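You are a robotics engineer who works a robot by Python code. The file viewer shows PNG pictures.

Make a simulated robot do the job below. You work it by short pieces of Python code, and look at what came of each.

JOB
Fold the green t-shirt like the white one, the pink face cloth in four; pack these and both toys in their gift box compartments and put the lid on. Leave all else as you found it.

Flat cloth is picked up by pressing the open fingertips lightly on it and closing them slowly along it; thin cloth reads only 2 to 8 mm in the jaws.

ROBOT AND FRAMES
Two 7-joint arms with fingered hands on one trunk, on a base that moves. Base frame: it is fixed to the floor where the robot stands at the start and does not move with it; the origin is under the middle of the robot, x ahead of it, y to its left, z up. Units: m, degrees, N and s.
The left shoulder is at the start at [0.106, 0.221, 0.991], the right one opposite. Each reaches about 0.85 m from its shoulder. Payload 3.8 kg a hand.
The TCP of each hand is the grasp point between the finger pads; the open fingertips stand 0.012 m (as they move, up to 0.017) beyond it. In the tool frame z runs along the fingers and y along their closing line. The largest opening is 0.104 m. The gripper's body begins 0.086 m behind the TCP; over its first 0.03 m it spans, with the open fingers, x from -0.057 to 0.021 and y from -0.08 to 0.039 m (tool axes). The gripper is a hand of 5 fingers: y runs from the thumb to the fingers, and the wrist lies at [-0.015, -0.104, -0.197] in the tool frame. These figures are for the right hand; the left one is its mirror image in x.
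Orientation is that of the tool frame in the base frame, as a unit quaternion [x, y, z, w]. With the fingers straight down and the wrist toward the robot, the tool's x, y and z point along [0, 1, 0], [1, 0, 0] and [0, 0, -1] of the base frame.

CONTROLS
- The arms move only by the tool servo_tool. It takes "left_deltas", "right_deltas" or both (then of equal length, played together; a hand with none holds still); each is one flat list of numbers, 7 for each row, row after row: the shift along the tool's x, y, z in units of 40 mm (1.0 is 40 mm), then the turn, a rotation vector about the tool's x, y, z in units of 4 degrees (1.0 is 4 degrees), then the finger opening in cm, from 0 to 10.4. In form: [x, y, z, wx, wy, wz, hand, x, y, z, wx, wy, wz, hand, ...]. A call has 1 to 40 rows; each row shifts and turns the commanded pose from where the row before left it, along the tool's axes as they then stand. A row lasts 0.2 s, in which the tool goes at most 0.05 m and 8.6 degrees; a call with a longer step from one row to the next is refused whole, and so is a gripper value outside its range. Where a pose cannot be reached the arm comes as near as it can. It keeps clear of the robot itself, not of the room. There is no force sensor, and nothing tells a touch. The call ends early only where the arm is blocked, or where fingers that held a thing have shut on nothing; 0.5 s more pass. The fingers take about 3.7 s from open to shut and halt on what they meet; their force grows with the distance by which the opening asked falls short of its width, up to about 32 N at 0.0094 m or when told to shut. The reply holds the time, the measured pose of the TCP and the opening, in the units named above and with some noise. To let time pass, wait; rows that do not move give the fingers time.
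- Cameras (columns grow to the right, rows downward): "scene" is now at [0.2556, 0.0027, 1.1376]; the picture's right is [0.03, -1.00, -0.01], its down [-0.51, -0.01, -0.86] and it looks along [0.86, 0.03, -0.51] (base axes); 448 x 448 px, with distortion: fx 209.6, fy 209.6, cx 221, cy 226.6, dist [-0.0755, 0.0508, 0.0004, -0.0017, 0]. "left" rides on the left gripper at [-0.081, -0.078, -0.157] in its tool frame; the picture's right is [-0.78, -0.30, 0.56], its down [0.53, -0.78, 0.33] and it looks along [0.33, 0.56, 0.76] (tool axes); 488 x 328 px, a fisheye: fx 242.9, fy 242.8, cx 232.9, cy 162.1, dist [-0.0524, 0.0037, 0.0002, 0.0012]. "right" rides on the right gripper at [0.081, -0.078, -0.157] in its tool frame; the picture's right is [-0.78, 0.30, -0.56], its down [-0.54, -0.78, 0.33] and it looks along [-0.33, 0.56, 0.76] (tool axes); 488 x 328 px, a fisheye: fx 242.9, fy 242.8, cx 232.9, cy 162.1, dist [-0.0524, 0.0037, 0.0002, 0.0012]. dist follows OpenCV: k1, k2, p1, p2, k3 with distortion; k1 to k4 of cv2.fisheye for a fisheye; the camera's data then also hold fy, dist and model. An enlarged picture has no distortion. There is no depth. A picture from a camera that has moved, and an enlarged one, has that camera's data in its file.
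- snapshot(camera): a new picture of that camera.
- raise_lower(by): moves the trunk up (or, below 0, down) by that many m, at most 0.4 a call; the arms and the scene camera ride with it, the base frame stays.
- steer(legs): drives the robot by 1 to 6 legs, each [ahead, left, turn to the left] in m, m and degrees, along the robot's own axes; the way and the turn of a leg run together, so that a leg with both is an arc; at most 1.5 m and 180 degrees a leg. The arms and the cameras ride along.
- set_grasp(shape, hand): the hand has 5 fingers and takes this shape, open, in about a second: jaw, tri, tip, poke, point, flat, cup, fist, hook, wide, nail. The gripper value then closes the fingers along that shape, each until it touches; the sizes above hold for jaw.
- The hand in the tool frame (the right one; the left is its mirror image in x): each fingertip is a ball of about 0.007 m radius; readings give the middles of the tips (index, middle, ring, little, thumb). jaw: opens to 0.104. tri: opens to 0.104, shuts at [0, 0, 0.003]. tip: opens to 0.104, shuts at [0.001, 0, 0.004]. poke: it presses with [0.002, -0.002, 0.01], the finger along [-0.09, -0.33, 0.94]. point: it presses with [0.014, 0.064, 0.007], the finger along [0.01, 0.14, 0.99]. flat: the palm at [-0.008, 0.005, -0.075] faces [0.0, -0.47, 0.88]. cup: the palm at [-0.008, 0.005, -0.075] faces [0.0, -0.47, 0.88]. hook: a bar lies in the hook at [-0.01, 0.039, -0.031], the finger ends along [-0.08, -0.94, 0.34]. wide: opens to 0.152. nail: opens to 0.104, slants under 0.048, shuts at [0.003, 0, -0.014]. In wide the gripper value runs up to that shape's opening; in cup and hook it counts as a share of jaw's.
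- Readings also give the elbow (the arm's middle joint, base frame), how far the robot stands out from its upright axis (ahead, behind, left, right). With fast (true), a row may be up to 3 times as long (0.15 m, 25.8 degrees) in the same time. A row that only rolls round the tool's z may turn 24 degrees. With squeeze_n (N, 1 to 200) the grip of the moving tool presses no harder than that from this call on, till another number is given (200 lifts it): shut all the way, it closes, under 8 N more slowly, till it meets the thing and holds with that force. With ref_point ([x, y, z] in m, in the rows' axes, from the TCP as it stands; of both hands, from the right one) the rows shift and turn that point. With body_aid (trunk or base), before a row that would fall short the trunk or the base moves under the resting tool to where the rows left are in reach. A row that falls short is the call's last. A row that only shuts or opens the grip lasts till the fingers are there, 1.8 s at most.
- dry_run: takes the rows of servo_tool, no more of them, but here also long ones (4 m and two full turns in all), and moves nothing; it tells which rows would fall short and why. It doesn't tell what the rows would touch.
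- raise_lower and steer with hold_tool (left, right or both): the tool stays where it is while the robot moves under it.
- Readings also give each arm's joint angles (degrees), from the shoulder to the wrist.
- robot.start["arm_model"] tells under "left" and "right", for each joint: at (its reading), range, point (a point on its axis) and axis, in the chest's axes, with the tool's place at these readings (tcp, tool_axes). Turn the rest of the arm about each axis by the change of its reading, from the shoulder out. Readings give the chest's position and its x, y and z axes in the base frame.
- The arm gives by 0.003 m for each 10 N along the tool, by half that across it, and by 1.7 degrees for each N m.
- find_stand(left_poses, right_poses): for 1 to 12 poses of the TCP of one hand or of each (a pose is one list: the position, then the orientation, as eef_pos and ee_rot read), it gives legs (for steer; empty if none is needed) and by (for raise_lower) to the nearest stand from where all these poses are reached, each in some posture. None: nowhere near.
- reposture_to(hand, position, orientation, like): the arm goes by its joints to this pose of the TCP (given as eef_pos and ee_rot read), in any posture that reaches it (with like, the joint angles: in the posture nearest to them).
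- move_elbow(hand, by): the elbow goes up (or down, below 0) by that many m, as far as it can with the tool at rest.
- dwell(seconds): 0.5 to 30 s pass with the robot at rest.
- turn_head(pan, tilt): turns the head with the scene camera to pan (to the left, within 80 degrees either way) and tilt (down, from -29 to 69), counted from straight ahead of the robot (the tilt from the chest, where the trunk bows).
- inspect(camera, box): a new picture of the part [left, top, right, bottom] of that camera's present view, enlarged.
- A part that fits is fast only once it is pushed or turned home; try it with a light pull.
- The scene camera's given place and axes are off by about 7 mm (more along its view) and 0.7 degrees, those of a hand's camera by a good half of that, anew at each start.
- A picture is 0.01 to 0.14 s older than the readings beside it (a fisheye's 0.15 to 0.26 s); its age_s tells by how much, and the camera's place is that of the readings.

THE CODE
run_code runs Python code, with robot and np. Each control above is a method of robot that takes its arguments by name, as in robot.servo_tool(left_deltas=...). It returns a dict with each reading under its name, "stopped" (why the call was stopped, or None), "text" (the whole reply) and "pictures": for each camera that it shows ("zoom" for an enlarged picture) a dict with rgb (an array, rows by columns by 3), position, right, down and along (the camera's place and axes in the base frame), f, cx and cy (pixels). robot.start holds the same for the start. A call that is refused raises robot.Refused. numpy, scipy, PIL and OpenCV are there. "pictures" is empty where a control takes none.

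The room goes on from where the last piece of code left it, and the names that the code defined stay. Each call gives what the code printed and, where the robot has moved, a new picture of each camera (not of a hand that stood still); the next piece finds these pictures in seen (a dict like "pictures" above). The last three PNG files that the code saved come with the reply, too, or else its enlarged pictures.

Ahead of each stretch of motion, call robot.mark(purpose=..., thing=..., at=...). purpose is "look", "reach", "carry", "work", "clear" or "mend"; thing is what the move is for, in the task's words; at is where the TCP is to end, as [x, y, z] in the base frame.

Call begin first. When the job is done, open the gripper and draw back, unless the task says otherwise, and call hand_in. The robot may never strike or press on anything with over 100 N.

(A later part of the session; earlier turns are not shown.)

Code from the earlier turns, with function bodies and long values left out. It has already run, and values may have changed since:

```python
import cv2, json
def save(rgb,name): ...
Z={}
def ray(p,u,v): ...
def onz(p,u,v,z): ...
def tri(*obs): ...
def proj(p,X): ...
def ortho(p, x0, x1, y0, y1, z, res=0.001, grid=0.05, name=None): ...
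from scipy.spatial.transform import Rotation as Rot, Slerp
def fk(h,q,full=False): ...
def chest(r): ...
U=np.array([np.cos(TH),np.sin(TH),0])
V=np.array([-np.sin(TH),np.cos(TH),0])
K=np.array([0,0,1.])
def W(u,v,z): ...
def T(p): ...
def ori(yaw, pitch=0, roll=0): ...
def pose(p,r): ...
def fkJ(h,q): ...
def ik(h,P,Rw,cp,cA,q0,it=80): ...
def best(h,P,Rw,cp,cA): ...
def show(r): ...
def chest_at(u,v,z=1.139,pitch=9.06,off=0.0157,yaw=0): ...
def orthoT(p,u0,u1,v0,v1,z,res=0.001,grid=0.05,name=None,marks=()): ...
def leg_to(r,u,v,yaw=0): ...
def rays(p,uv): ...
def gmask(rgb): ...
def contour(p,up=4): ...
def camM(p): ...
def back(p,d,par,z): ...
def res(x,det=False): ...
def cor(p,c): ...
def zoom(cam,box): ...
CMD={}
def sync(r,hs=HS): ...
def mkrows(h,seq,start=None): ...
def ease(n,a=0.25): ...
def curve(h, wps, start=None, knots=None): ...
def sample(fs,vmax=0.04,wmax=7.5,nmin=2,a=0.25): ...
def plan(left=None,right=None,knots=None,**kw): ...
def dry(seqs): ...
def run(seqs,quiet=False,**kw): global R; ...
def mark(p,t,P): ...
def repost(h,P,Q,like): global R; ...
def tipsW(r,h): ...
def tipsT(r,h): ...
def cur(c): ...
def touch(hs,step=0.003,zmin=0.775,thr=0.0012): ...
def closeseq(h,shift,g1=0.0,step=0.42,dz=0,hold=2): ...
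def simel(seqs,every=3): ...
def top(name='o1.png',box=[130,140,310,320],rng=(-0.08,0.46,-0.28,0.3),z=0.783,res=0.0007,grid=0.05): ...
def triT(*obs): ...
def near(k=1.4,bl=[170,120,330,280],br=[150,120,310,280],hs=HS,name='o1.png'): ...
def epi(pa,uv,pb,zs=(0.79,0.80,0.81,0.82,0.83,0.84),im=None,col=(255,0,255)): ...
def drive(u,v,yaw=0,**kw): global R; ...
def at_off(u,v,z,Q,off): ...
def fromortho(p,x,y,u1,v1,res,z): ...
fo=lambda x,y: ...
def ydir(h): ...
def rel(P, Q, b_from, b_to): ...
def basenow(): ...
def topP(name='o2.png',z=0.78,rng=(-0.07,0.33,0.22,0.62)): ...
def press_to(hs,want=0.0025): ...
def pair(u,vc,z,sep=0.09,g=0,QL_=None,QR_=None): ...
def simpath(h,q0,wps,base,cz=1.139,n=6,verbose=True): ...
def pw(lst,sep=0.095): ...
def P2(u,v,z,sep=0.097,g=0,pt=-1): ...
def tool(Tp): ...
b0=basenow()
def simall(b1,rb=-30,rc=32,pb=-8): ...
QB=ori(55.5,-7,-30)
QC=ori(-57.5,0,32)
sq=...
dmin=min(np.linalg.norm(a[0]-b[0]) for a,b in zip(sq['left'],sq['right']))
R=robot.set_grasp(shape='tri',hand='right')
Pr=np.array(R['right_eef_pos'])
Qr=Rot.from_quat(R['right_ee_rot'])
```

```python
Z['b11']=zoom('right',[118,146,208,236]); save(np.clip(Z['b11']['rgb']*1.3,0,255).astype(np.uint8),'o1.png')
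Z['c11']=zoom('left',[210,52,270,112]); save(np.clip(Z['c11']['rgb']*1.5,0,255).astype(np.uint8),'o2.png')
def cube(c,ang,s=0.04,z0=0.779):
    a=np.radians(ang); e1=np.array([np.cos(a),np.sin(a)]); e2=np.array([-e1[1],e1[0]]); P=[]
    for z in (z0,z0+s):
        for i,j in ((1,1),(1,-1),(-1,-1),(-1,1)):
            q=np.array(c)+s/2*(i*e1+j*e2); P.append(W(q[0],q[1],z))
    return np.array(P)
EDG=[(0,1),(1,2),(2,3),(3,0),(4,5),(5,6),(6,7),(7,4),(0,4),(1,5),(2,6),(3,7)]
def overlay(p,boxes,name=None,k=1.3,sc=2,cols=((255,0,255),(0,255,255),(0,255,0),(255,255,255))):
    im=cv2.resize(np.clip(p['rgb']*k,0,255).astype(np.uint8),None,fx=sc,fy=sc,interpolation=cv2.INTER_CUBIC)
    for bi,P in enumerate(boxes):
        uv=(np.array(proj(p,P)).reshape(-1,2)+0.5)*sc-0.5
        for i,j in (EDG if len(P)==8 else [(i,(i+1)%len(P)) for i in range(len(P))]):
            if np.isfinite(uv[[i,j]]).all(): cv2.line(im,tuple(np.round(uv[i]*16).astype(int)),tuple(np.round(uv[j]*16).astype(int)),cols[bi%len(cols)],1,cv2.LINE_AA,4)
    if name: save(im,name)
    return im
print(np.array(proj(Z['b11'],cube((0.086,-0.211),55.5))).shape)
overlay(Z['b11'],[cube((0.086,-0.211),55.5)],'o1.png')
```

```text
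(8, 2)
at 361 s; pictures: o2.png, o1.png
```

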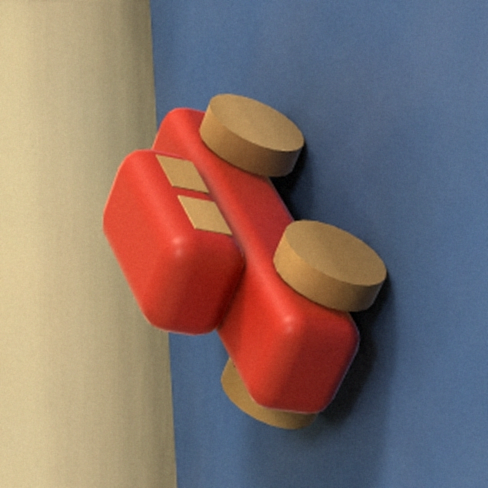

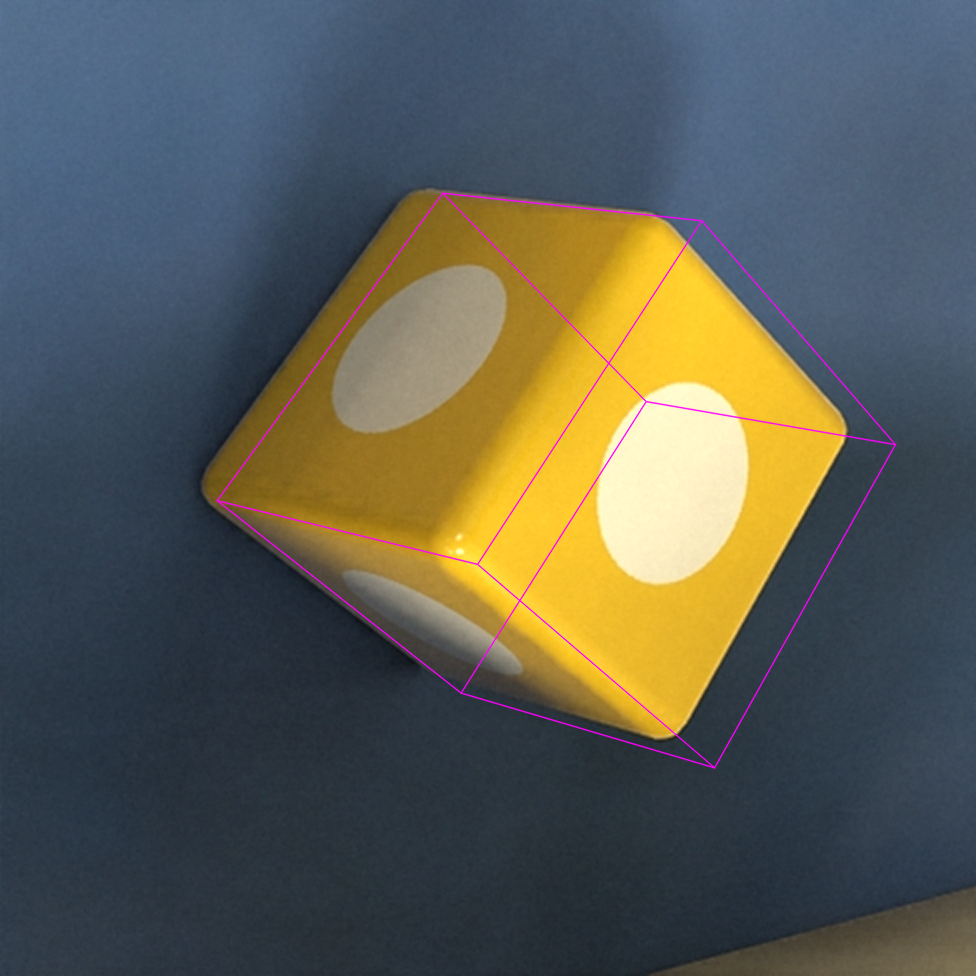

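```python
from scipy.optimize import least_squares
def ymask(p):
    hsv=cv2.cvtColor(cv2.GaussianBlur(p['rgb'],(3,3),0),cv2.COLOR_RGB2HSV); m=((hsv[...,0]>15)&(hsv[...,0]<32)&(hsv[...,1]>150)&(hsv[...,2]>45)).astype(np.uint8)
    n,l,st,_=cv2.connectedComponentsWithStats(m); k=1+np.argmax(st[1:,4]); return (l==k)
ANG=np.radians(np.arange(0,360,5)); DIRS=np.c_[np.cos(ANG),np.sin(ANG)]
def supp_model(p,P,r):
    uv=np.array(proj(p,P)); dist=(P-np.array(p['position']))@np.array(p['along']); return (uv@DIRS.T+(r*p['f']/dist)[:,None]).max(0)
def cube6(c,Q,s,r): 
    return np.array(c)+Q.apply((s/2-r)*np.array([(i,j,k) for k in (-1,1) for i,j in ((1,1),(1,-1),(-1,-1),(-1,1))]))
def rz(a): return Rot.from_euler('z',a+7.6,degrees=True)
def fitblock(p,x0,s=None):
    m=ymask(p); yy,xx=np.nonzero(m); S=(np.c_[xx,yy]@DIRS.T).max(0)+0.5
    def f(x): 
        ss=s or 0.04
        return supp_model(p,cube6(W(x[0],x[1],x[2]),rz(x[3]),ss,x[4]),x[4])-S
    r=least_squares(f,x0,x_scale=[1e-3,1e-3,1e-3,1,1e-3],loss='soft_l1'); return r.x,np.std(r.fun)
for k in ('b11','blkR9','blkL9','blkL8','blkS10'):
    for s in (0.038,0.04):
        x,e=fitblock(Z[k],[0.086,-0.211,0.799,55.5,0.003],s); print(k,s,np.round(x,4),round(e,2))
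```

```text
b11 0.038 [ 0.0772 -0.2088  0.8037 56.1782  0.0022] 2.73
b11 0.04 [ 0.0853 -0.2102  0.7943 56.1782  0.0023] 2.73
blkR9 0.038 [ 0.08   -0.2219  0.8248 55.0582  0.0058] 6.79
blkR9 0.04 [ 0.0844 -0.2117  0.8053 55.0599  0.0062] 6.77
blkL9 0.038 [ 0.0811 -0.217   0.8226 55.784   0.0059] 6.81
blkL9 0.04 [ 0.0859 -0.2101  0.8031 55.784   0.0062] 6.81
blkL8 0.038 [ 0.0853 -0.2093  0.801  56.2051  0.001 ] 0.54
blkL8 0.04 [ 0.0899 -0.2239  0.7827 56.2051  0.001 ] 0.54
blkS10 0.038 [ 0.0804 -0.2115  0.8089 56.1666  0.002 ] 3.99
blkS10 0.04 [ 0.0986 -0.2133  0.7859 56.1666  0.0021] 3.99
at 361 s; pictures: none, as the robot has not moved
```

```python
QB=ori(56,-3,-20); QB2=ori(89.1,-3,-20)
PB=W(0.083,-0.2095,0.8112)
sq=plan(right=[(PB+0.03*K,QB,6.4),(PB,QB,5.8)],knots=[0,0.6,1],vmax=0.014,nmin=10)
print(len(sq['right']),[round(x[2],1) for x in sq['right']]); simel(sq)
run(sq)
Z['b12']=zoom('right',[150,120,290,260]); save(np.clip(Z['b12']['rgb']*1.4,0,255).astype(np.uint8),'o1.png')
for s in (0.039,): print(fitblock(Z['b12'],[0.083,-0.21,0.799,56,0.003],s))
```

```text
10 [10.2, 9.6, 8.8, 7.9, 7.1, 6.4, 6.2, 6.0, 5.8, 5.8]
right elbow min z 1.047 end [-0.136 -0.561  1.047] margin 28 err 0.2 q [ 78.  39. -89. 112.  40. -58.  20.]
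right t 365.2 T [ 0.0849 -0.211   0.8115] err mm [ 1.9 -1.5  0.3] rot [-0.4 -0.  -0.2] w 0.0566 
   tips [[0.0093, 0.0364, 0.0032], [-0.0091, 0.0361, 0.0038], [-0.0245, -0.0067, -0.0566], [0.0, -0.0364, 0.0032]] 
   q [77.4, 39.2, -88.4, 111.7, 40.2, -57.8, 18.9] elb [-0.138 -0.563  1.045]
(array([ 0.0853, -0.2103,  0.795 , 56.2632,  0.001 ]), np.float64(2.7888536424918886))
at 365 s; pictures: scene, right, o1.png
```

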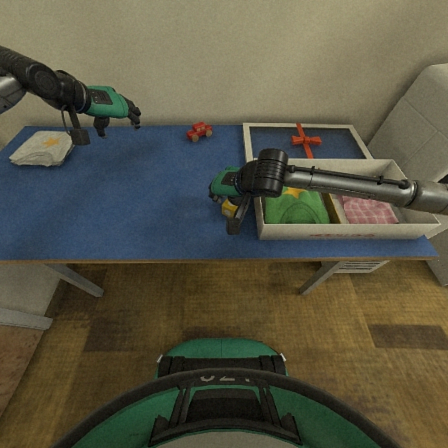

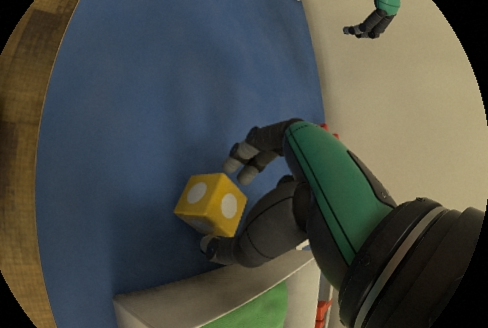

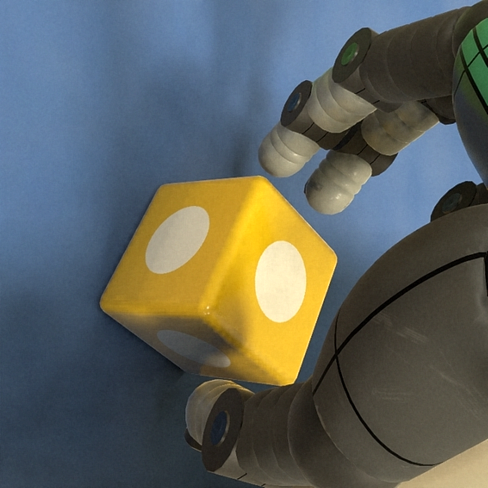

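```python
def dots(p,seeds):
    hsv=cv2.cvtColor(cv2.GaussianBlur(p['rgb'],(5,5),0),cv2.COLOR_RGB2HSV); m=((hsv[...,1]<120)&(hsv[...,2]>40)).astype(np.uint8)
    n,l,st,c=cv2.connectedComponentsWithStats(m); return [(c[l[int(y),int(x)]],st[l[int(y),int(x)],4]) for x,y in seeds]
d1=dots(Z['b11'],[(336,241),(210,174)]); d2=dots(Z['b12'],[(280,281),(177,240)]); print(d1,d2)
tp=triT((Z['b11'],*d1[0][0]),(Z['b12'],*d2[0][0])); sd=triT((Z['b11'],*d1[1][0]),(Z['b12'],*d2[1][0])); print(tp,sd)
print(np.round(tipsT(R,'right'),4))
```

```text
[(array([335.8691, 241.1842]), np.int32(5798)), (array([209.0716, 173.9328]), np.int32(4763))] [(array([280.1572, 281.138 ]), np.int32(3225)), (array([176.7513, 239.495 ]), np.int32(2891))]
(array([ 0.0836, -0.21  ,  0.8163]), [0.0002, 0.0002]) (array([ 0.0672, -0.199 ,  0.7959]), [0.0002, 0.0002])
[[ 0.0986 -0.1767  0.8036]
 [ 0.1131 -0.1865  0.8093]
 [ 0.0859 -0.2161  0.8733]
 [ 0.0934 -0.2217  0.882 ]
 [ 0.0656 -0.242   0.8102]]
at 365 s; pictures: none, as the robot has not moved
```

```python
PB=W(0.0819,-0.2087,0.8093)
cs=[(CMD['right'][0]*0.5+PB*0.5,QB,5.3),(PB,QB,4.8),(PB,QB,4.3),(PB,QB,3.8),(PB,QB,3.0),(PB,QB,2.0),(PB,QB,2.0)]
run({'right':cs},squeeze_n=12)
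Z['b13']=zoom('right',[150,120,290,260]); save(np.clip(Z['b13']['rgb']*1.4,0,255).astype(np.uint8),'o1.png')
```

```text
right t 367.1 T [ 0.0832 -0.2098  0.8093] err mm [ 1.3 -1.1  0. ] rot [-0.5 -0.  -0.2] w 0.0371 
   tips [[0.0077, 0.026, 0.0034], [-0.0089, 0.026, 0.0029], [-0.0241, -0.0069, -0.0632], [-0.0005, -0.0242, 0.0029]] 
   q [77.1, 39.1, -88.5, 111.8, 39.7, -57.8, 19.3] elb [-0.138 -0.563  1.044]
at 367 s; pictures: scene, right, o1.png
```

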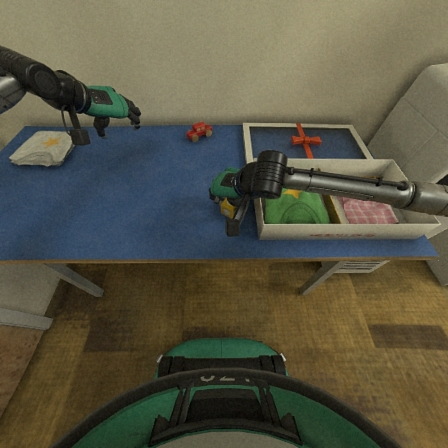

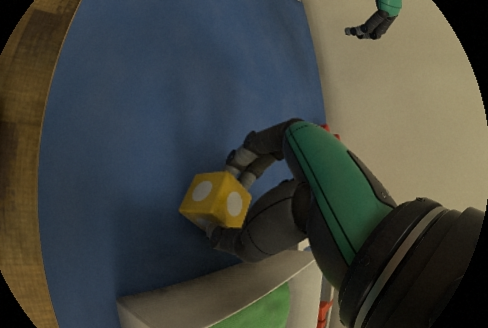

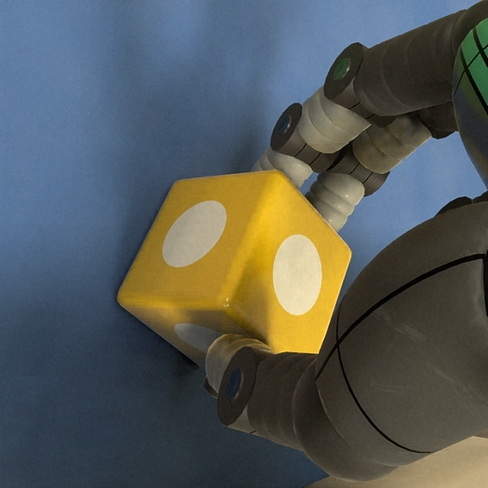

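```python
b0=basenow(); b1=(-0.285,-0.385,0.0)
sq=plan(right=[(W(0.082,-0.209,0.85),QB,2.0),(W(0.079,-0.245,0.903),ori(62,-3,-20),2.0),(W(0.052,-0.425,0.905),ori(88.4,-3,-20),2.0)],vmax=0.03)
print(len(sq['right'])); dry(sq); simel(sq)
mark('carry','yellow block',W(0.182,-0.642,0.812))
run(sq)
Z['b14']=zoom('right',[150,120,290,260]); save(np.clip(Z['b14']['rgb']*1.4,0,255).astype(np.uint8),'o1.png')
```

```text
14
dry 14 every row is in reach
right fingertips at the last pose, as now bent (base frame): [[0.695, -0.536, 0.896], [0.71, -0.534, 0.903], [0.705, -0.565, 0.971], [0.714, -0.563, 0.981], [0.707, -0.585, 0.902]]
right elbow min z 1.046 end [-0.289 -0.682  1.118] margin 23 err 0.1 q [ 83.  80. -78. 116. 107. -54. -68.]
right t 370.4 T [ 0.0529 -0.4269  0.9036] err mm [ 0.9 -1.9 -1.4] rot [-0.1 -0.  -0.1] w 0.037 
   tips [[0.0094, 0.027, 0.0042], [-0.0089, 0.026, 0.0029], [-0.0247, -0.005, -0.0651], [-0.0005, -0.0242, 0.0029]] 
   q [81.5, 79.9, -77.3, 115.4, 106.8, -54.0, -68.6] elb [-0.29  -0.682  1.117]
at 370 s; pictures: scene, right, o1.png
```

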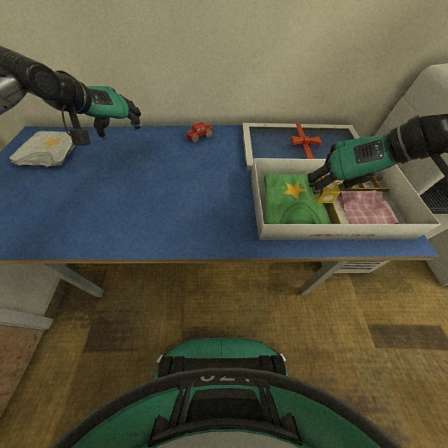

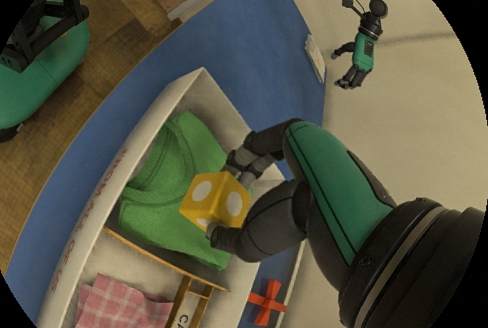

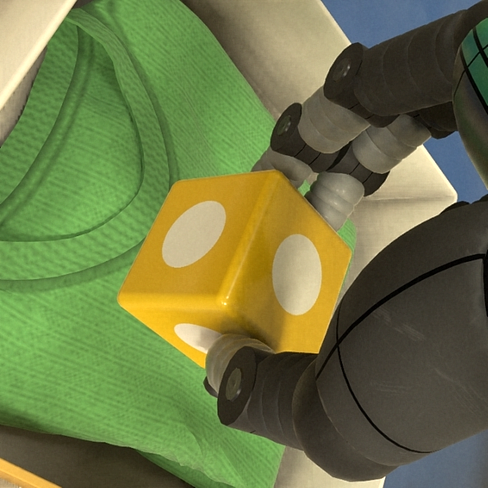

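```python
Z['lid11']=zoom('scene',[235,85,375,195]); Z['bow11']=zoom('scene',[285,118,329,162]); Z['blkS14']=zoom('scene',[305,165,355,215])
R14=R
drive(*b1)
print(basenow()); show(R)
Z['b15']=zoom('right',[110,110,290,290]); save(np.clip(Z['b15']['rgb']*1.4,0,255).astype(np.uint8),'o1.png')
```

```text
drive None [-0.2821 -0.3796  0.    ] -0.1 chest [-0.2679 -0.3849  1.1404]
(np.float64(-0.2820860879440495), np.float64(-0.3796271315230537), -0.09999999999999964)
t 372.6 stopped None base [0.3646, -0.5586, 7.5] chest [0.3794, -0.5619, 1.1404] [0.9791, 0.1314, -0.1555] out [0.74, 0.38, 0.51, 0.57] travel [-0.214, 0.243]
left T [ 0.3948 -0.1043  0.9195] w 0.0693 q [73.4, 52.6, -60.2, 84.2, 69.2, -50.0, -39.9] elb [-0.046  0.053  1.063]
right T [ 0.1892 -0.6282  0.9034] w 0.0374 q [81.6, 79.8, -77.3, 115.3, 106.7, -54.0, -68.4] elb [-0.151 -0.887  1.117]
at 373 s; pictures: scene, right, left, o1.png
```

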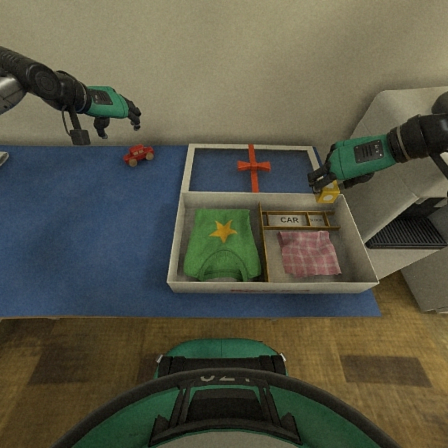

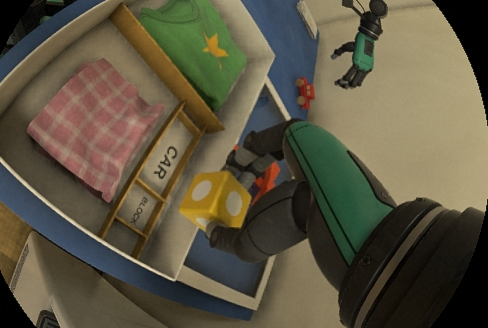

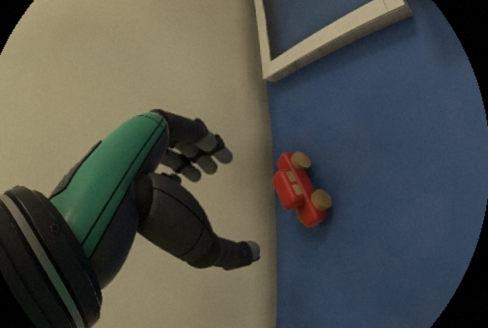

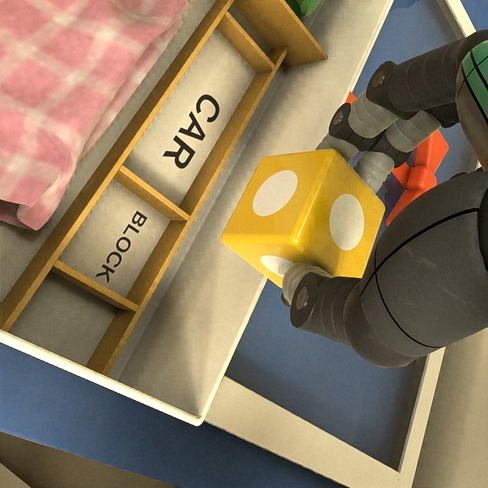

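```python
Pr=np.array(R['right_eef_pos']); Qr=Rot.from_quat(R['right_ee_rot'])
Z['b16']=zoom('right',[170,160,260,250]); Z['k16']=zoom('right',[100,168,180,248]); Z['kS16']=zoom('scene',[255,185,345,245]); Z['bS16']=zoom('scene',[305,170,350,215])
p=Z['b16']; save(np.clip(cv2.resize(p['rgb'],None,fx=2,fy=2,interpolation=cv2.INTER_CUBIC)*1.5,0,255).astype(np.uint8),'o1.png')
# expected pose from the pick
P13=W(0.0832,-0.2098,0.8093); Q13=QB*Rot.from_rotvec(np.radians([-0.5,0,-0.2]))
cb=Q13.inv().apply(W(0.0836,-0.21,0.7963)-P13); Qb=Q13.inv()*rz(56.1)
def boxpts(c,Q,s=(0.04,0.04,0.04)): return np.array(c)+Q.apply(np.array(s)/2*np.array([(i,j,k) for k in (-1,1) for i,j in ((1,1),(1,-1),(-1,-1),(-1,1))]))
overlay(p,[boxpts(Pr+Qr.apply(cb),Qr*Qb)],'o1.png',k=1.5)
def rect(u,v,z,su,sv,a=-0.9): return np.array([W(u,v,z)+rz(a).apply([i*su/2,j*sv/2,0]) for i,j in ((1,1),(1,-1),(-1,-1),(-1,1))])
overlay(Z['k16'],[rect(0.182,-0.6425,0.797,0.046,0.046),rect(0.182,-0.6425,0.779,0.046,0.046)],'o2.png',k=1.5)
print(cb,T(Pr+Qr.apply(cb)))
```

```text
[0.004  0.0006 0.0124] [ 0.1896 -0.6283  0.8904]
at 373 s; pictures: o1.png, o2.png
```

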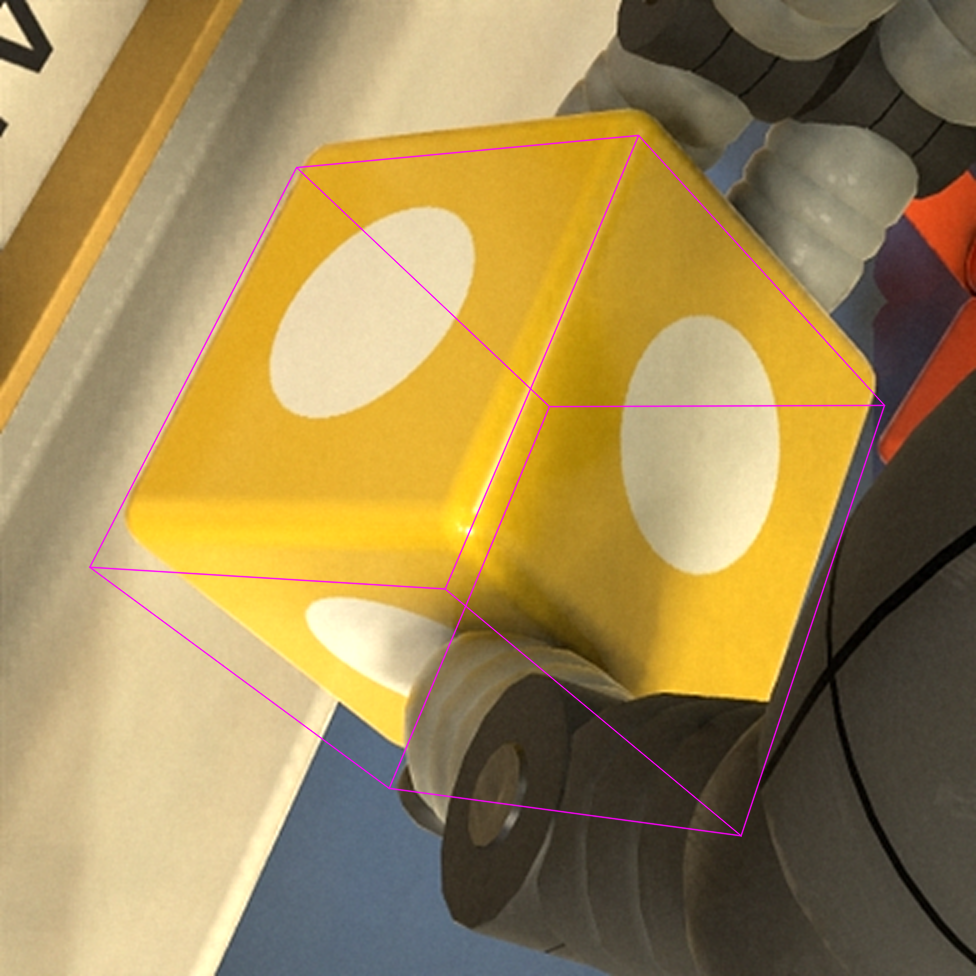

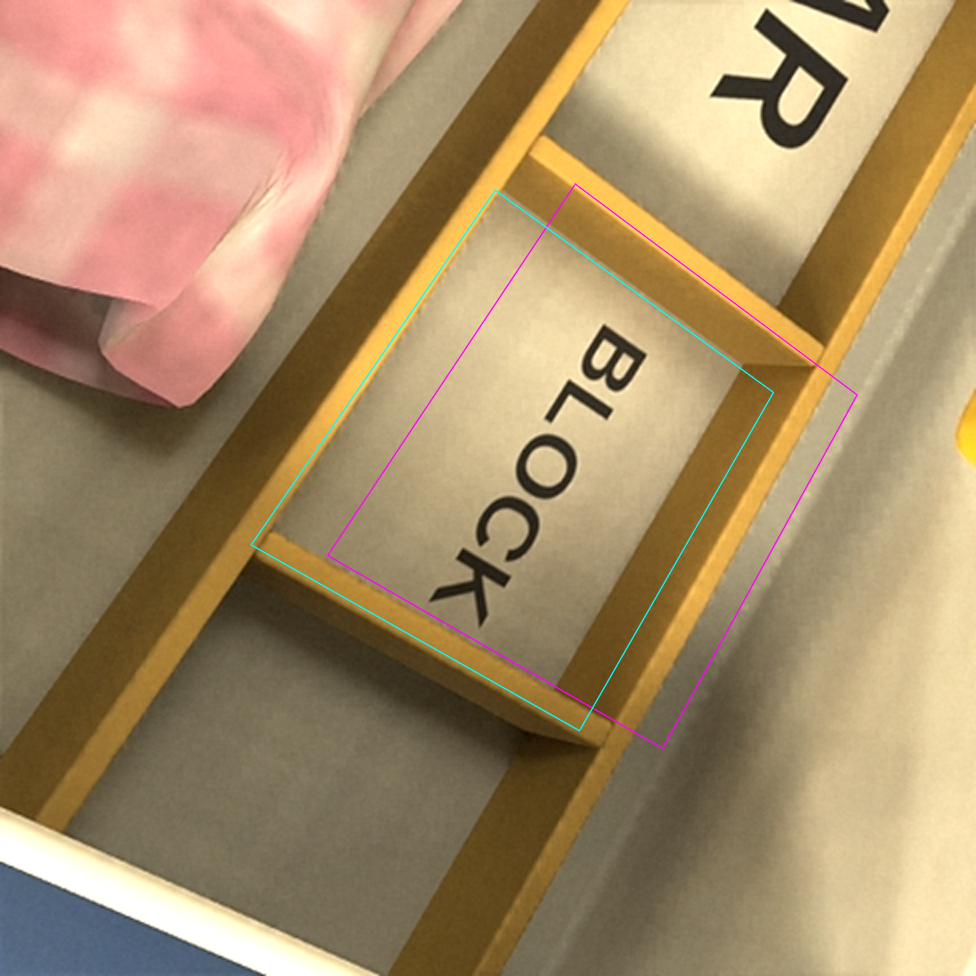

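```python
def dotcontours(p,seeds,sat=120):
    hsv=cv2.cvtColor(cv2.GaussianBlur(p['rgb'],(5,5),0),cv2.COLOR_RGB2HSV); m=((hsv[...,1]<sat)&(hsv[...,2]>40)).astype(np.uint8)
    n,l,st,c=cv2.connectedComponentsWithStats(m); o=[]
    for x,y in seeds:
        cs,_=cv2.findContours((l==l[int(y),int(x)]).astype(np.uint8),cv2.RETR_EXTERNAL,cv2.CHAIN_APPROX_NONE); o.append(cs[0][::6,0,:].astype(float))
    return o
def rays(p,uv): 
    return np.array([ray(p,x,y)[1] for x,y in uv])
def fit_inhand(p,c0,Q0,seeds,normals,sil,s=0.04,r=0.0025):
    cts=[rays(p,c) for c in dotcontours(p,seeds)]; o=np.array(ray(p,0,0)[0])
    def f(x):
        c=c0+x[:3]; Q=Rot.from_rotvec(x[3:6])*Q0; res=[]
        for d,n in zip(cts,normals):
            nn=Q.apply(n); fc=c+nn*s/2; t=((fc-o)@nn)/(d@nn); X=o+d*t[:,None]; res+=list((np.linalg.norm(X-fc,axis=1)-x[6])*1000)
        Pc=cube6(c,Q,s,r); uv=np.array(proj(p,Pc)); dist=(Pc-o)@np.array(p['along']); rad=r*p['f']/dist
        for (px,py),(qx,qy) in sil:
            e=np.array([qx-px,qy-py],float); e/=np.linalg.norm(e); nrm=np.array([e[1],-e[0]])
            if nrm@(np.array([px,py])-uv.mean(0))<0: nrm=-nrm
            sp=uv@nrm+rad; k=np.argsort(sp)[-2:]
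            res+=list((sp[k]-nrm@np.array([px,py]))*dist[k]/p['f']*1000*3)
        return np.array(res)
    rr=least_squares(f,[0,0,0,0,0,0,0.009],x_scale=[1e-3]*3+[0.02]*3+[1e-3],loss='soft_l1',f_scale=0.3)
    x=rr.x; return c0+x[:3],Rot.from_rotvec(x[3:6])*Q0,x[6],np.std(rr.fun)
p=Z['b16']; Qw=Qr*Qb
nrm=[Qw.inv().apply(K).round(),Qw.inv().apply(-U).round()]
sil=[((340/2,142/2),(600/2,111/2)),((670/2,130/2),(860/2,350/2)),((295/2,175/2),(140/2,480/2)),((160/2,556/2),(390/2,735/2)),((860/2,440/2),(775/2,685/2))]
c,Q,rd,e=fit_inhand(p,Pr+Qr.apply(cb),Qw,[(350,222),(186,156)],nrm,sil)
print(T(c),rd,e,np.degrees((Q*rz(89.1).inv()).as_rotvec()))
overlay(p,[boxpts(c,Q)],'o1.png',k=1.5)
cb2=Qr.inv().apply(c-Pr); Qb2=Qr.inv()*Q
print(cb2)
for z in (0.793,0.797): print(z,[np.round(T(onz(Z['k16'],x/2,y/2,z)),4).tolist() for x,y in ((528,152),(815,366),(611,723),(272,531))])
```

```text
[ 0.1873 -0.6259  0.8923] 0.009897824259300981 0.2483028277727258 [-0.6578 -0.3511 -0.824 ]
[0.0055 0.0029 0.0097]
0.793 [[0.1545, -0.618, 0.793], [0.2007, -0.6187, 0.793], [0.1997, -0.6656, 0.793], [0.1541, -0.6651, 0.793]]
0.797 [[0.1529, -0.6194, 0.797], [0.1982, -0.62, 0.797], [0.1973, -0.6662, 0.797], [0.1525, -0.6657, 0.797]]
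at 373 s; pictures: o1.png
```

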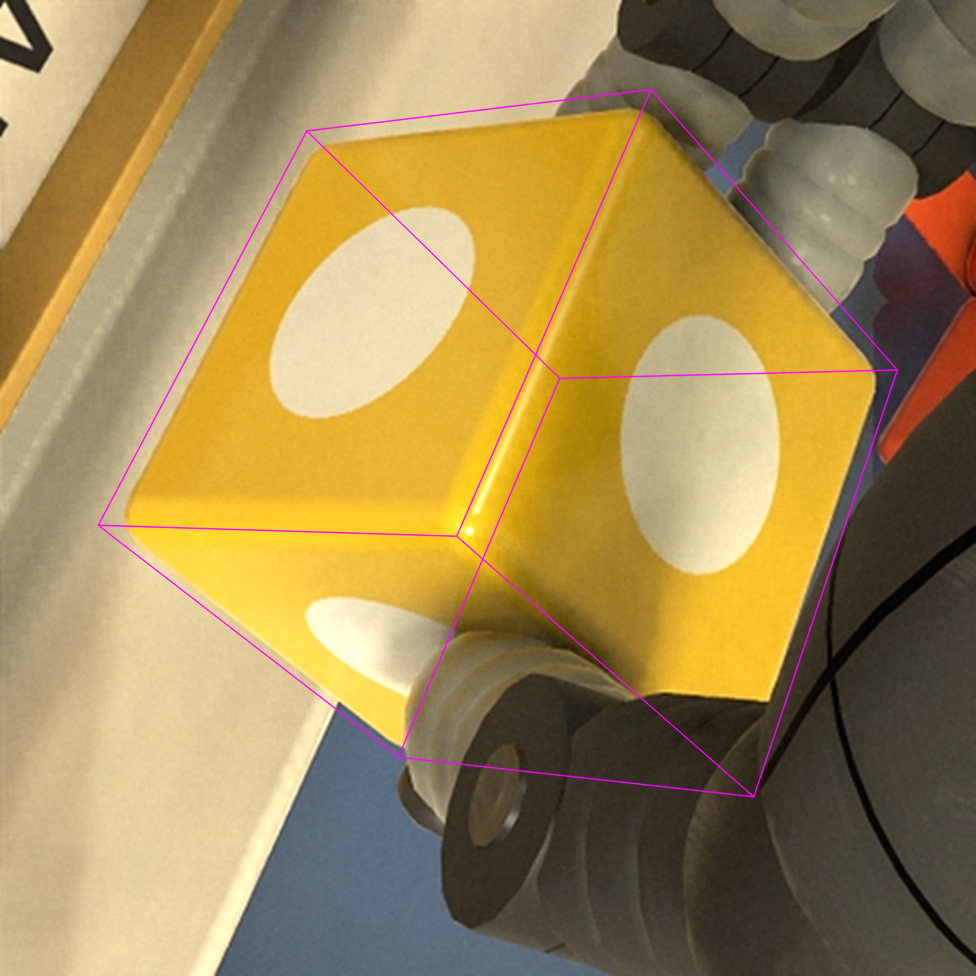

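```python
QB2=Rot.from_euler('z',0.6,degrees=True)*Qr
sq=plan(right=[(W(0.178,-0.6435,0.885),QB2,2.0),(W(0.1765,-0.6455,0.846),QB2,2.0)],vmax=0.014)
print(len(sq['right'])); simel(sq)
run(sq)
Z['k17']=zoom('right',[125,150,245,270]); 
Pr=np.array(R['right_eef_pos']); Qr=Rot.from_quat(R['right_ee_rot'])
overlay(Z['k17'],[rect(0.1762,-0.6423,0.795,0.046,0.046),boxpts(Pr+Qr.apply(cb2),Qr*Qb2)],'o1.png',k=1.6)
Z['kS17']=zoom('scene',[290,180,360,240]); save(np.clip(Z['kS17']['rgb']*1.5,0,255).astype(np.uint8),'o2.png')
```

```text
7
right elbow min z 1.111 end [-0.161 -0.891  1.111] margin 28 err 0.2 q [ 76.  82. -81. 114. 107. -47. -76.]
right t 374.8 T [ 0.1761 -0.6451  0.8465] err mm [-0.4  0.4  0.5] rot [ 0.  -0.1  0.1] w 0.0366 
   tips [[0.0088, 0.0267, 0.0041], [-0.0089, 0.026, 0.0029], [-0.0257, -0.0039, -0.0655], [0.0002, -0.0243, 0.0032]] 
   q [74.9, 81.9, -80.1, 114.2, 107.1, -47.2, -76.4] elb [-0.163 -0.889  1.111]
at 375 s; pictures: scene, right, o1.png, o2.png
```

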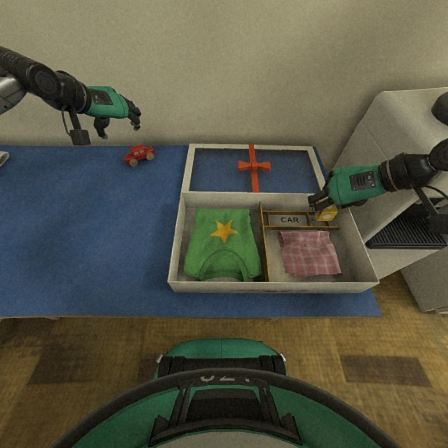

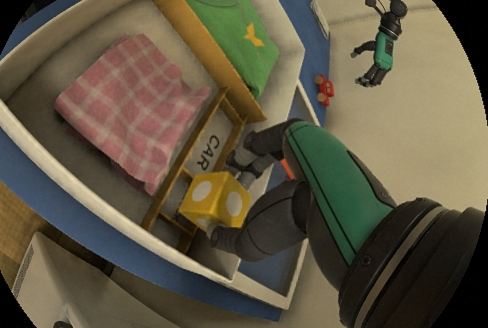

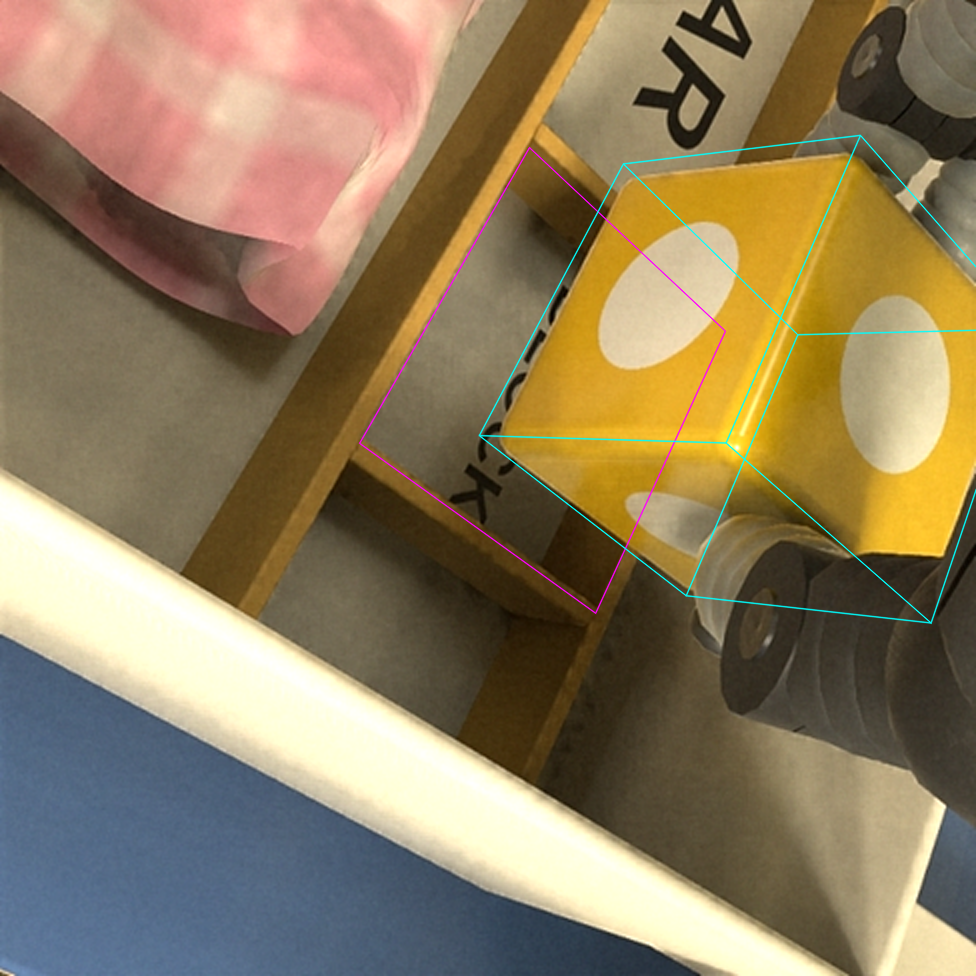

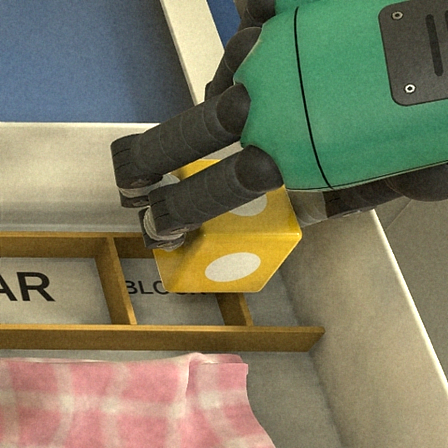

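```python
for a,b in (((528,152),(533,141)),((272,531),(362,441)),((611,723),(600,612)),((483,624),(485,522)),((430,600),(450,503)),((712,93),(633,103))):
    print(triT((Z['k16'],a[0]/2,a[1]/2),(Z['k17'],b[0]/2,b[1]/2)))
print('block',T(Pr+Qr.apply(cb2)),np.degrees((Qr*Qb2*rz(89.1).inv()).as_rotvec()))
print('wall R top',T(onz(Z['k17'],300/2,650/2,0.845)),T(onz(Z['k17'],700/2,870/2,0.845)))
```

```text
(array([ 0.1525, -0.6193,  0.7974]), [0.0003, 0.0003])
(array([ 0.1524, -0.6654,  0.7967]), [0.0004, 0.0004])
(array([ 0.1958, -0.6665,  0.7995]), [0.0, 0.0])
(array([ 0.1844, -0.661 ,  0.783 ]), [0.0006, 0.0006])
(array([ 0.177 , -0.6617,  0.7839]), [0.0005, 0.0005])
(array([ 0.1745, -0.594 ,  0.7821]), [0.0004, 0.0004])
block [ 0.1743 -0.6427  0.8354] [-0.6171 -0.472  -0.3454]
wall R top [ 0.1275 -0.6969  0.845 ] [ 0.1838 -0.696   0.845 ]
at 375 s; pictures: none, as the robot has not moved
```

```python
PBe=W(0.1768,-0.6457,0.8135)
sq=plan(right=[(PBe,QB2,2.0)],vmax=0.006)
print(len(sq['right']))
run(sq)
Z['k18']=zoom('right',[150,140,270,260]); 
Pr=np.array(R['right_eef_pos']); Qr=Rot.from_quat(R['right_ee_rot'])
overlay(Z['k18'],[boxpts(Pr+Qr.apply(cb2),Qr*Qb2)],'o1.png',k=1.6)
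Z['kS18']=zoom('scene',[290,180,360,240]); save(np.clip(Z['kS18']['rgb']*1.5,0,255).astype(np.uint8),'o2.png')
```

```text
7
right t 376.7 T [ 0.1765 -0.6459  0.8143] err mm [-0.3 -0.2  0.8] rot [ 0.  -0.1  0.1] w 0.0366 
   tips [[0.0088, 0.0267, 0.0041], [-0.0089, 0.026, 0.0029], [-0.0257, -0.0039, -0.0655], [0.0002, -0.0243, 0.0032]] 
   q [71.6, 80.2, -81.5, 112.0, 106.3, -43.6, -78.9] elb [-0.158 -0.887  1.103]
at 377 s; pictures: scene, right, o1.png, o2.png
```

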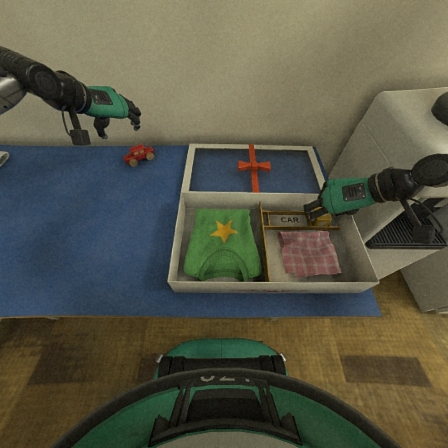

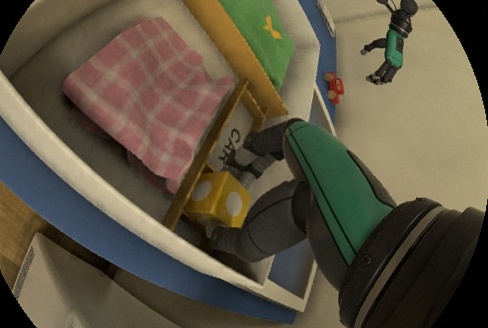

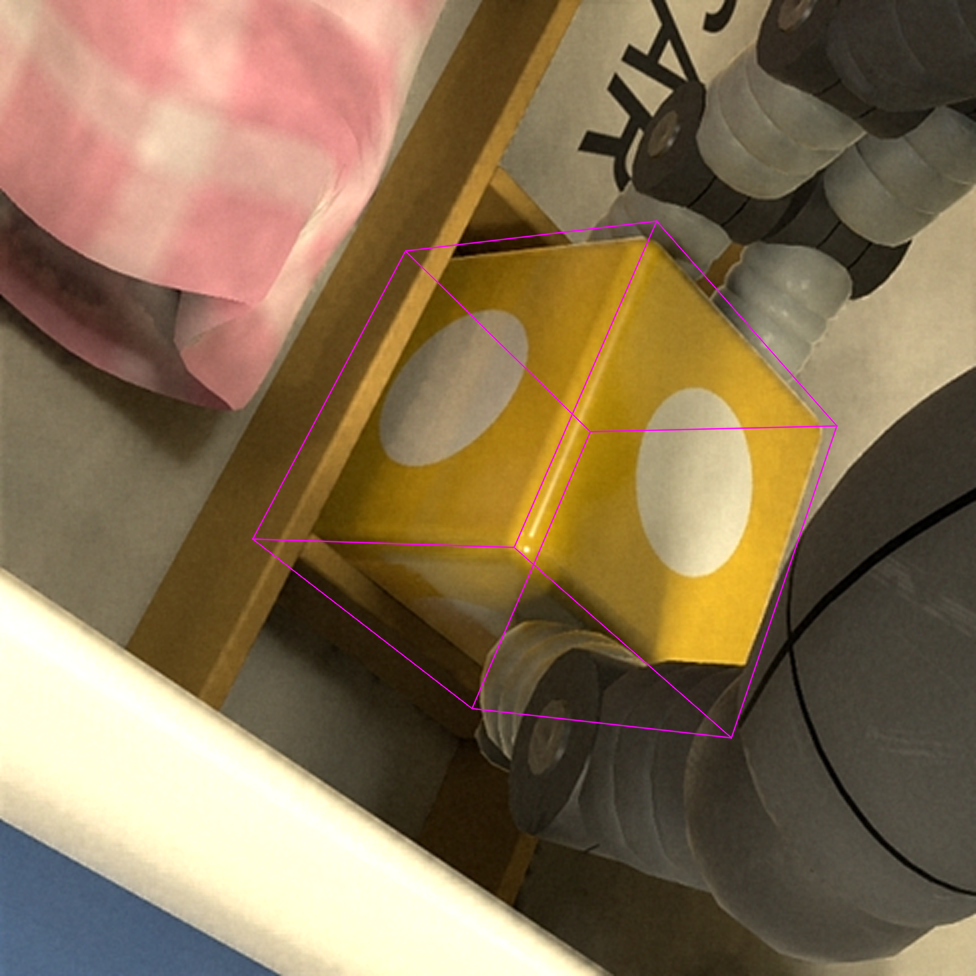

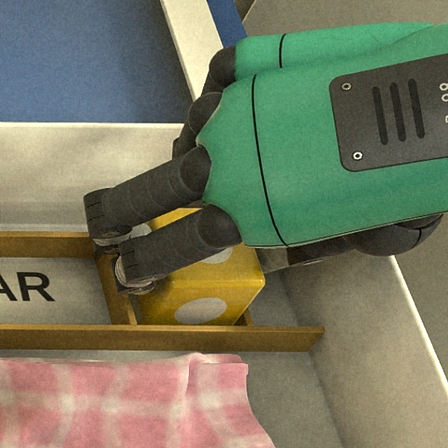

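```python
Z['c19']=zoom('left',[255,143,347,235]); Z['cS19']=zoom('scene',[118,133,162,177])
save(np.clip(cv2.resize(Z['c19']['rgb'],None,fx=2,fy=2,interpolation=cv2.INTER_CUBIC)*1.6,0,255).astype(np.uint8),'o1.png')
save(np.clip(cv2.resize(Z['cS19']['rgb'],None,fx=2,fy=2,interpolation=cv2.INTER_CUBIC)*1.4,0,255).astype(np.uint8),'o2.png')
b=basenow()
for rc in (18,24):
    simpath('left',R['left_joint angles'],[CMD['left'][:2],(W(0.448,-0.11,0.87),ori(-57.5,0,rc)),(W(0.448,-0.11,0.822),ori(-57.5,0,rc)),(W(0.3,-0.35,0.92),ori(-75,0,rc)),(W(0.18,-0.564,0.826),ori(-90.9,0,rc))],b)
```

```text
left [ 0.395 -0.104  0.92 ] q [ 74  53 -60  85  68 -50 -39] rest [np.float64(0.04), np.float64(59.025), array([-0.04,  0.06,  1.06])]
   left [ 0.448 -0.11   0.87 ] q [ 79  32 -59  46  84 -57 -61] rest [np.float64(0.066), np.float64(43.726), array([ 0.02, -0.02,  1.06])]
   left [ 0.448 -0.11   0.822] q [ 76  29 -58  41  85 -53 -66] rest [np.float64(0.139), np.float64(38.716), array([ 0.02, -0.04,  1.04])]
   left [ 0.3  -0.35  0.92] q [ 77  34 -66  94  72 -62 -27] rest [np.float64(0.022), np.float64(50.041), array([ 0.02, -0.02,  1.05])]
   left [ 0.18  -0.564  0.826] q [ 71   8 -79  89  56 -55 -18] rest [np.float64(0.016), np.float64(31.224), array([ 0.03, -0.15,  1.  ])]
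   left [ 0.395 -0.104  0.92 ] q [ 74  53 -60  85  68 -50 -39] rest [np.float64(0.04), np.float64(59.025), array([-0.04,  0.06,  1.06])]
   left [ 0.448 -0.11   0.87 ] q [ 77  36 -60  55  79 -52 -56] rest [np.float64(0.019), np.float64(53.251), array([ 0.01, -0.01,  1.05])]
   left [ 0.448 -0.11   0.822] q [ 73  34 -60  51  80 -47 -60] rest [np.float64(0.112), np.float64(49.027), array([ 0.01, -0.02,  1.03])]
   left [ 0.3  -0.35  0.92] q [ 76  36 -66  99  65 -60 -24] rest [np.float64(0.021), np.float64(45.369), array([ 0.01, -0.01,  1.05])]
   left [ 0.18  -0.564  0.826] q [ 70   9 -80  93  47 -55 -16] rest [np.float64(0.015), np.float64(32.183), array([ 0.03, -0.14,  0.99])]
at 377 s; pictures: o1.png, o2.png
```

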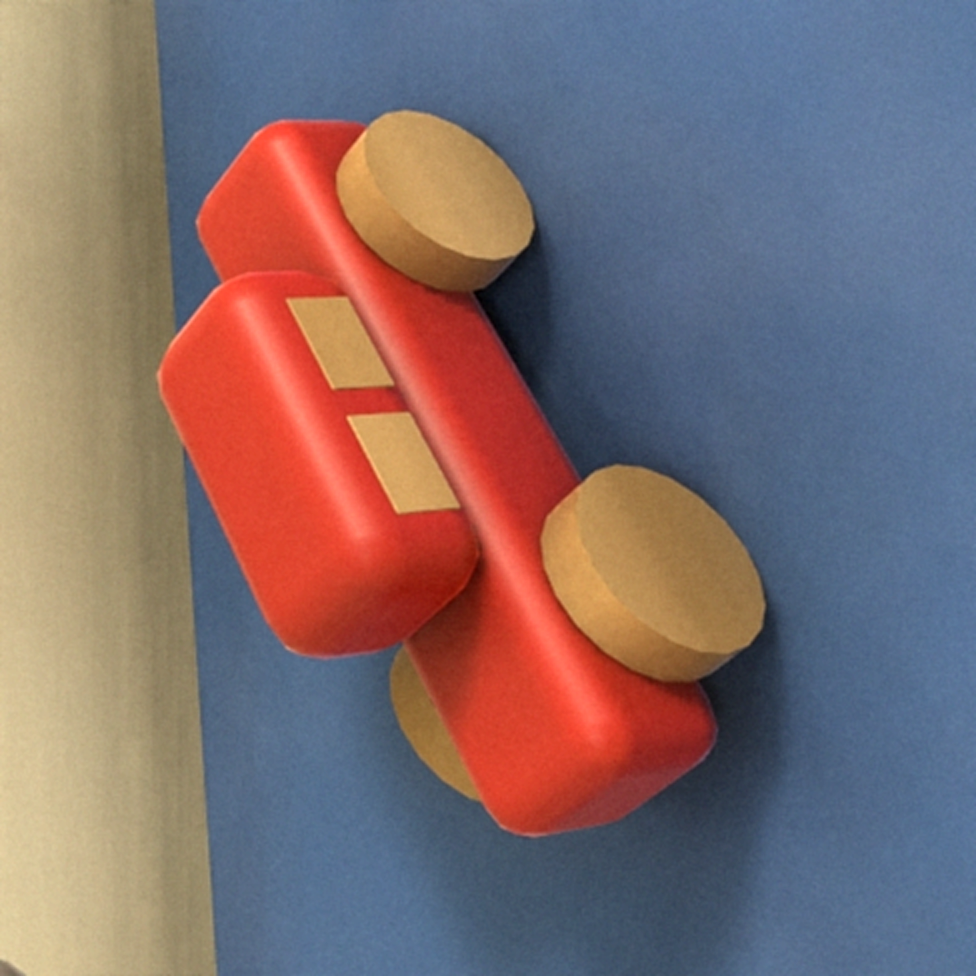

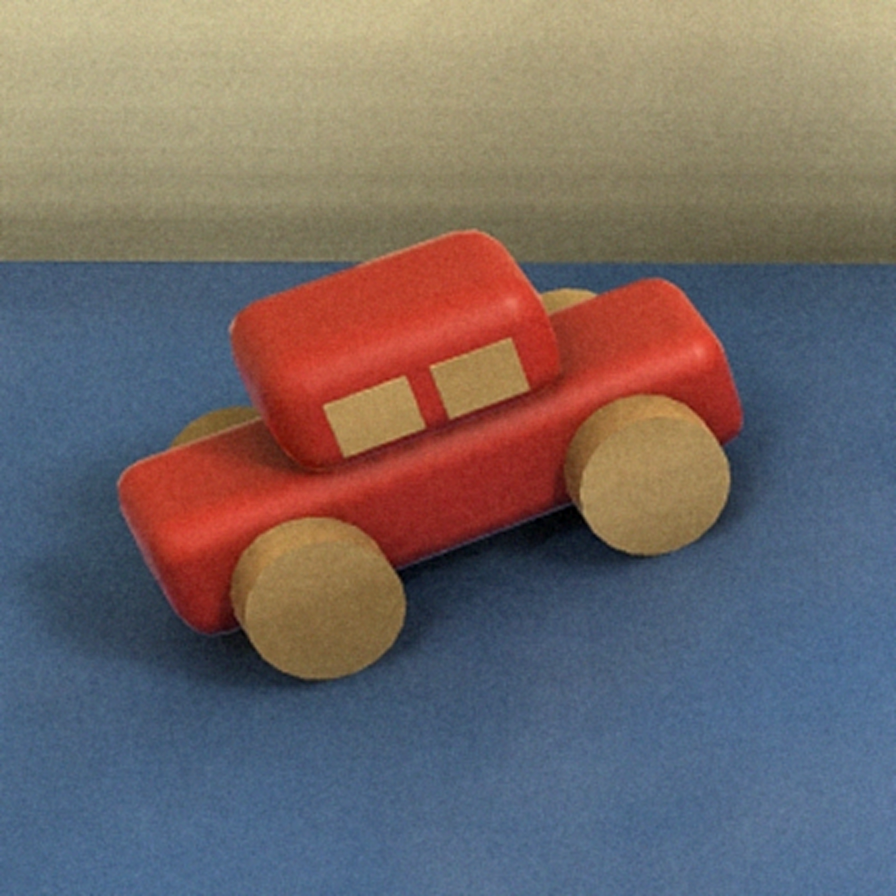

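```python
mark('clear','yellow block',W(0.185,-0.70,0.92))
P0=CMD['right'][0]
run({'right':[(P0+0.001*V-0.0005*K,QB2,3.9),(P0+0.003*V-0.0005*K,QB2,4.4),(P0+0.004*V,QB2,4.8),(P0+0.004*V+0.004*K,QB2,4.8)]},quiet=True)
print(R['right_gripper_width'],T(R['right_eef_pos']))
QC=ori(-57.5,0,20); QC2=ori(-90.9,0,20)
sq=plan(right=[(W(0.176,-0.641,0.865),QB2,4.8),(W(0.18,-0.66,0.90),QB2,5.2),(W(0.185,-0.715,0.92),QB2,5.5)],
        left=[(W(0.42,-0.106,0.905),ori(-57.5,0,26),7),(W(0.437,-0.108,0.888),ori(-57.5,0,22),7),(W(0.444,-0.109,0.87),QC,7)],knots=[0,0.4,0.7,1],vmax=0.022)
print(len(sq['right'])); simel(sq)
mark('reach','red toy car',W(0.446,-0.11,0.823))
run(sq)
R=robot.set_grasp(shape='tri',hand='left'); CMD['left'][2]=10.4
Z['c20']=zoom('left',[230,130,340,240]); save(np.clip(cv2.resize(Z['c20']['rgb'],None,fx=2,fy=2,interpolation=cv2.INTER_CUBIC)*1.6,0,255).astype(np.uint8),'o1.png')
Z['kS20']=zoom('scene',[260,175,360,255]); save(np.clip(Z['kS20']['rgb']*1.4,0,255).astype(np.uint8),'o2.png')
```

```text
0.0474 [ 0.1763 -0.6411  0.8182]
12
left elbow min z 1.058 end [ 0.015 -0.02   1.058] margin 47 err 0.1 q [ 78.  34. -59.  49.  83. -55. -60.]
right elbow min z 1.103 end [-0.186 -0.895  1.129] margin 29 err 0.1 q [ 80.  87. -74. 107. 118. -61. -85.]
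left t 381.3 T [ 0.4435 -0.1088  0.8708] err mm [-0.5  0.2  0.8] rot [ 0.1  0.4 -0.1] w 0.0693 
   tips [[-0.006, 0.0419, 0.0033], [0.0106, 0.0416, 0.0044], [0.0275, 0.0423, 0.0002], [0.0001, -0.043, 0.0025]] 
   q [77.4, 34.4, -57.8, 50.4, 82.0, -55.2, -59.2] elb [ 0.014 -0.018  1.056]
right t 381.3 T [ 0.1842 -0.7148  0.9209] err mm [-0.8  0.2  0.9] rot [ 0.  -0.1  0.1] w 0.0539 
   tips [[0.0091, 0.0338, 0.0034], [-0.0094, 0.0339, 0.0036], [-0.0253, -0.0066, -0.0546], [-0.0005, -0.035, 0.0034]] 
   q [77.6, 87.4, -71.1, 107.8, 117.9, -61.3, -84.8] elb [-0.188 -0.895  1.129]
at 383 s; pictures: scene, right, left, o1.png, o2.png
```

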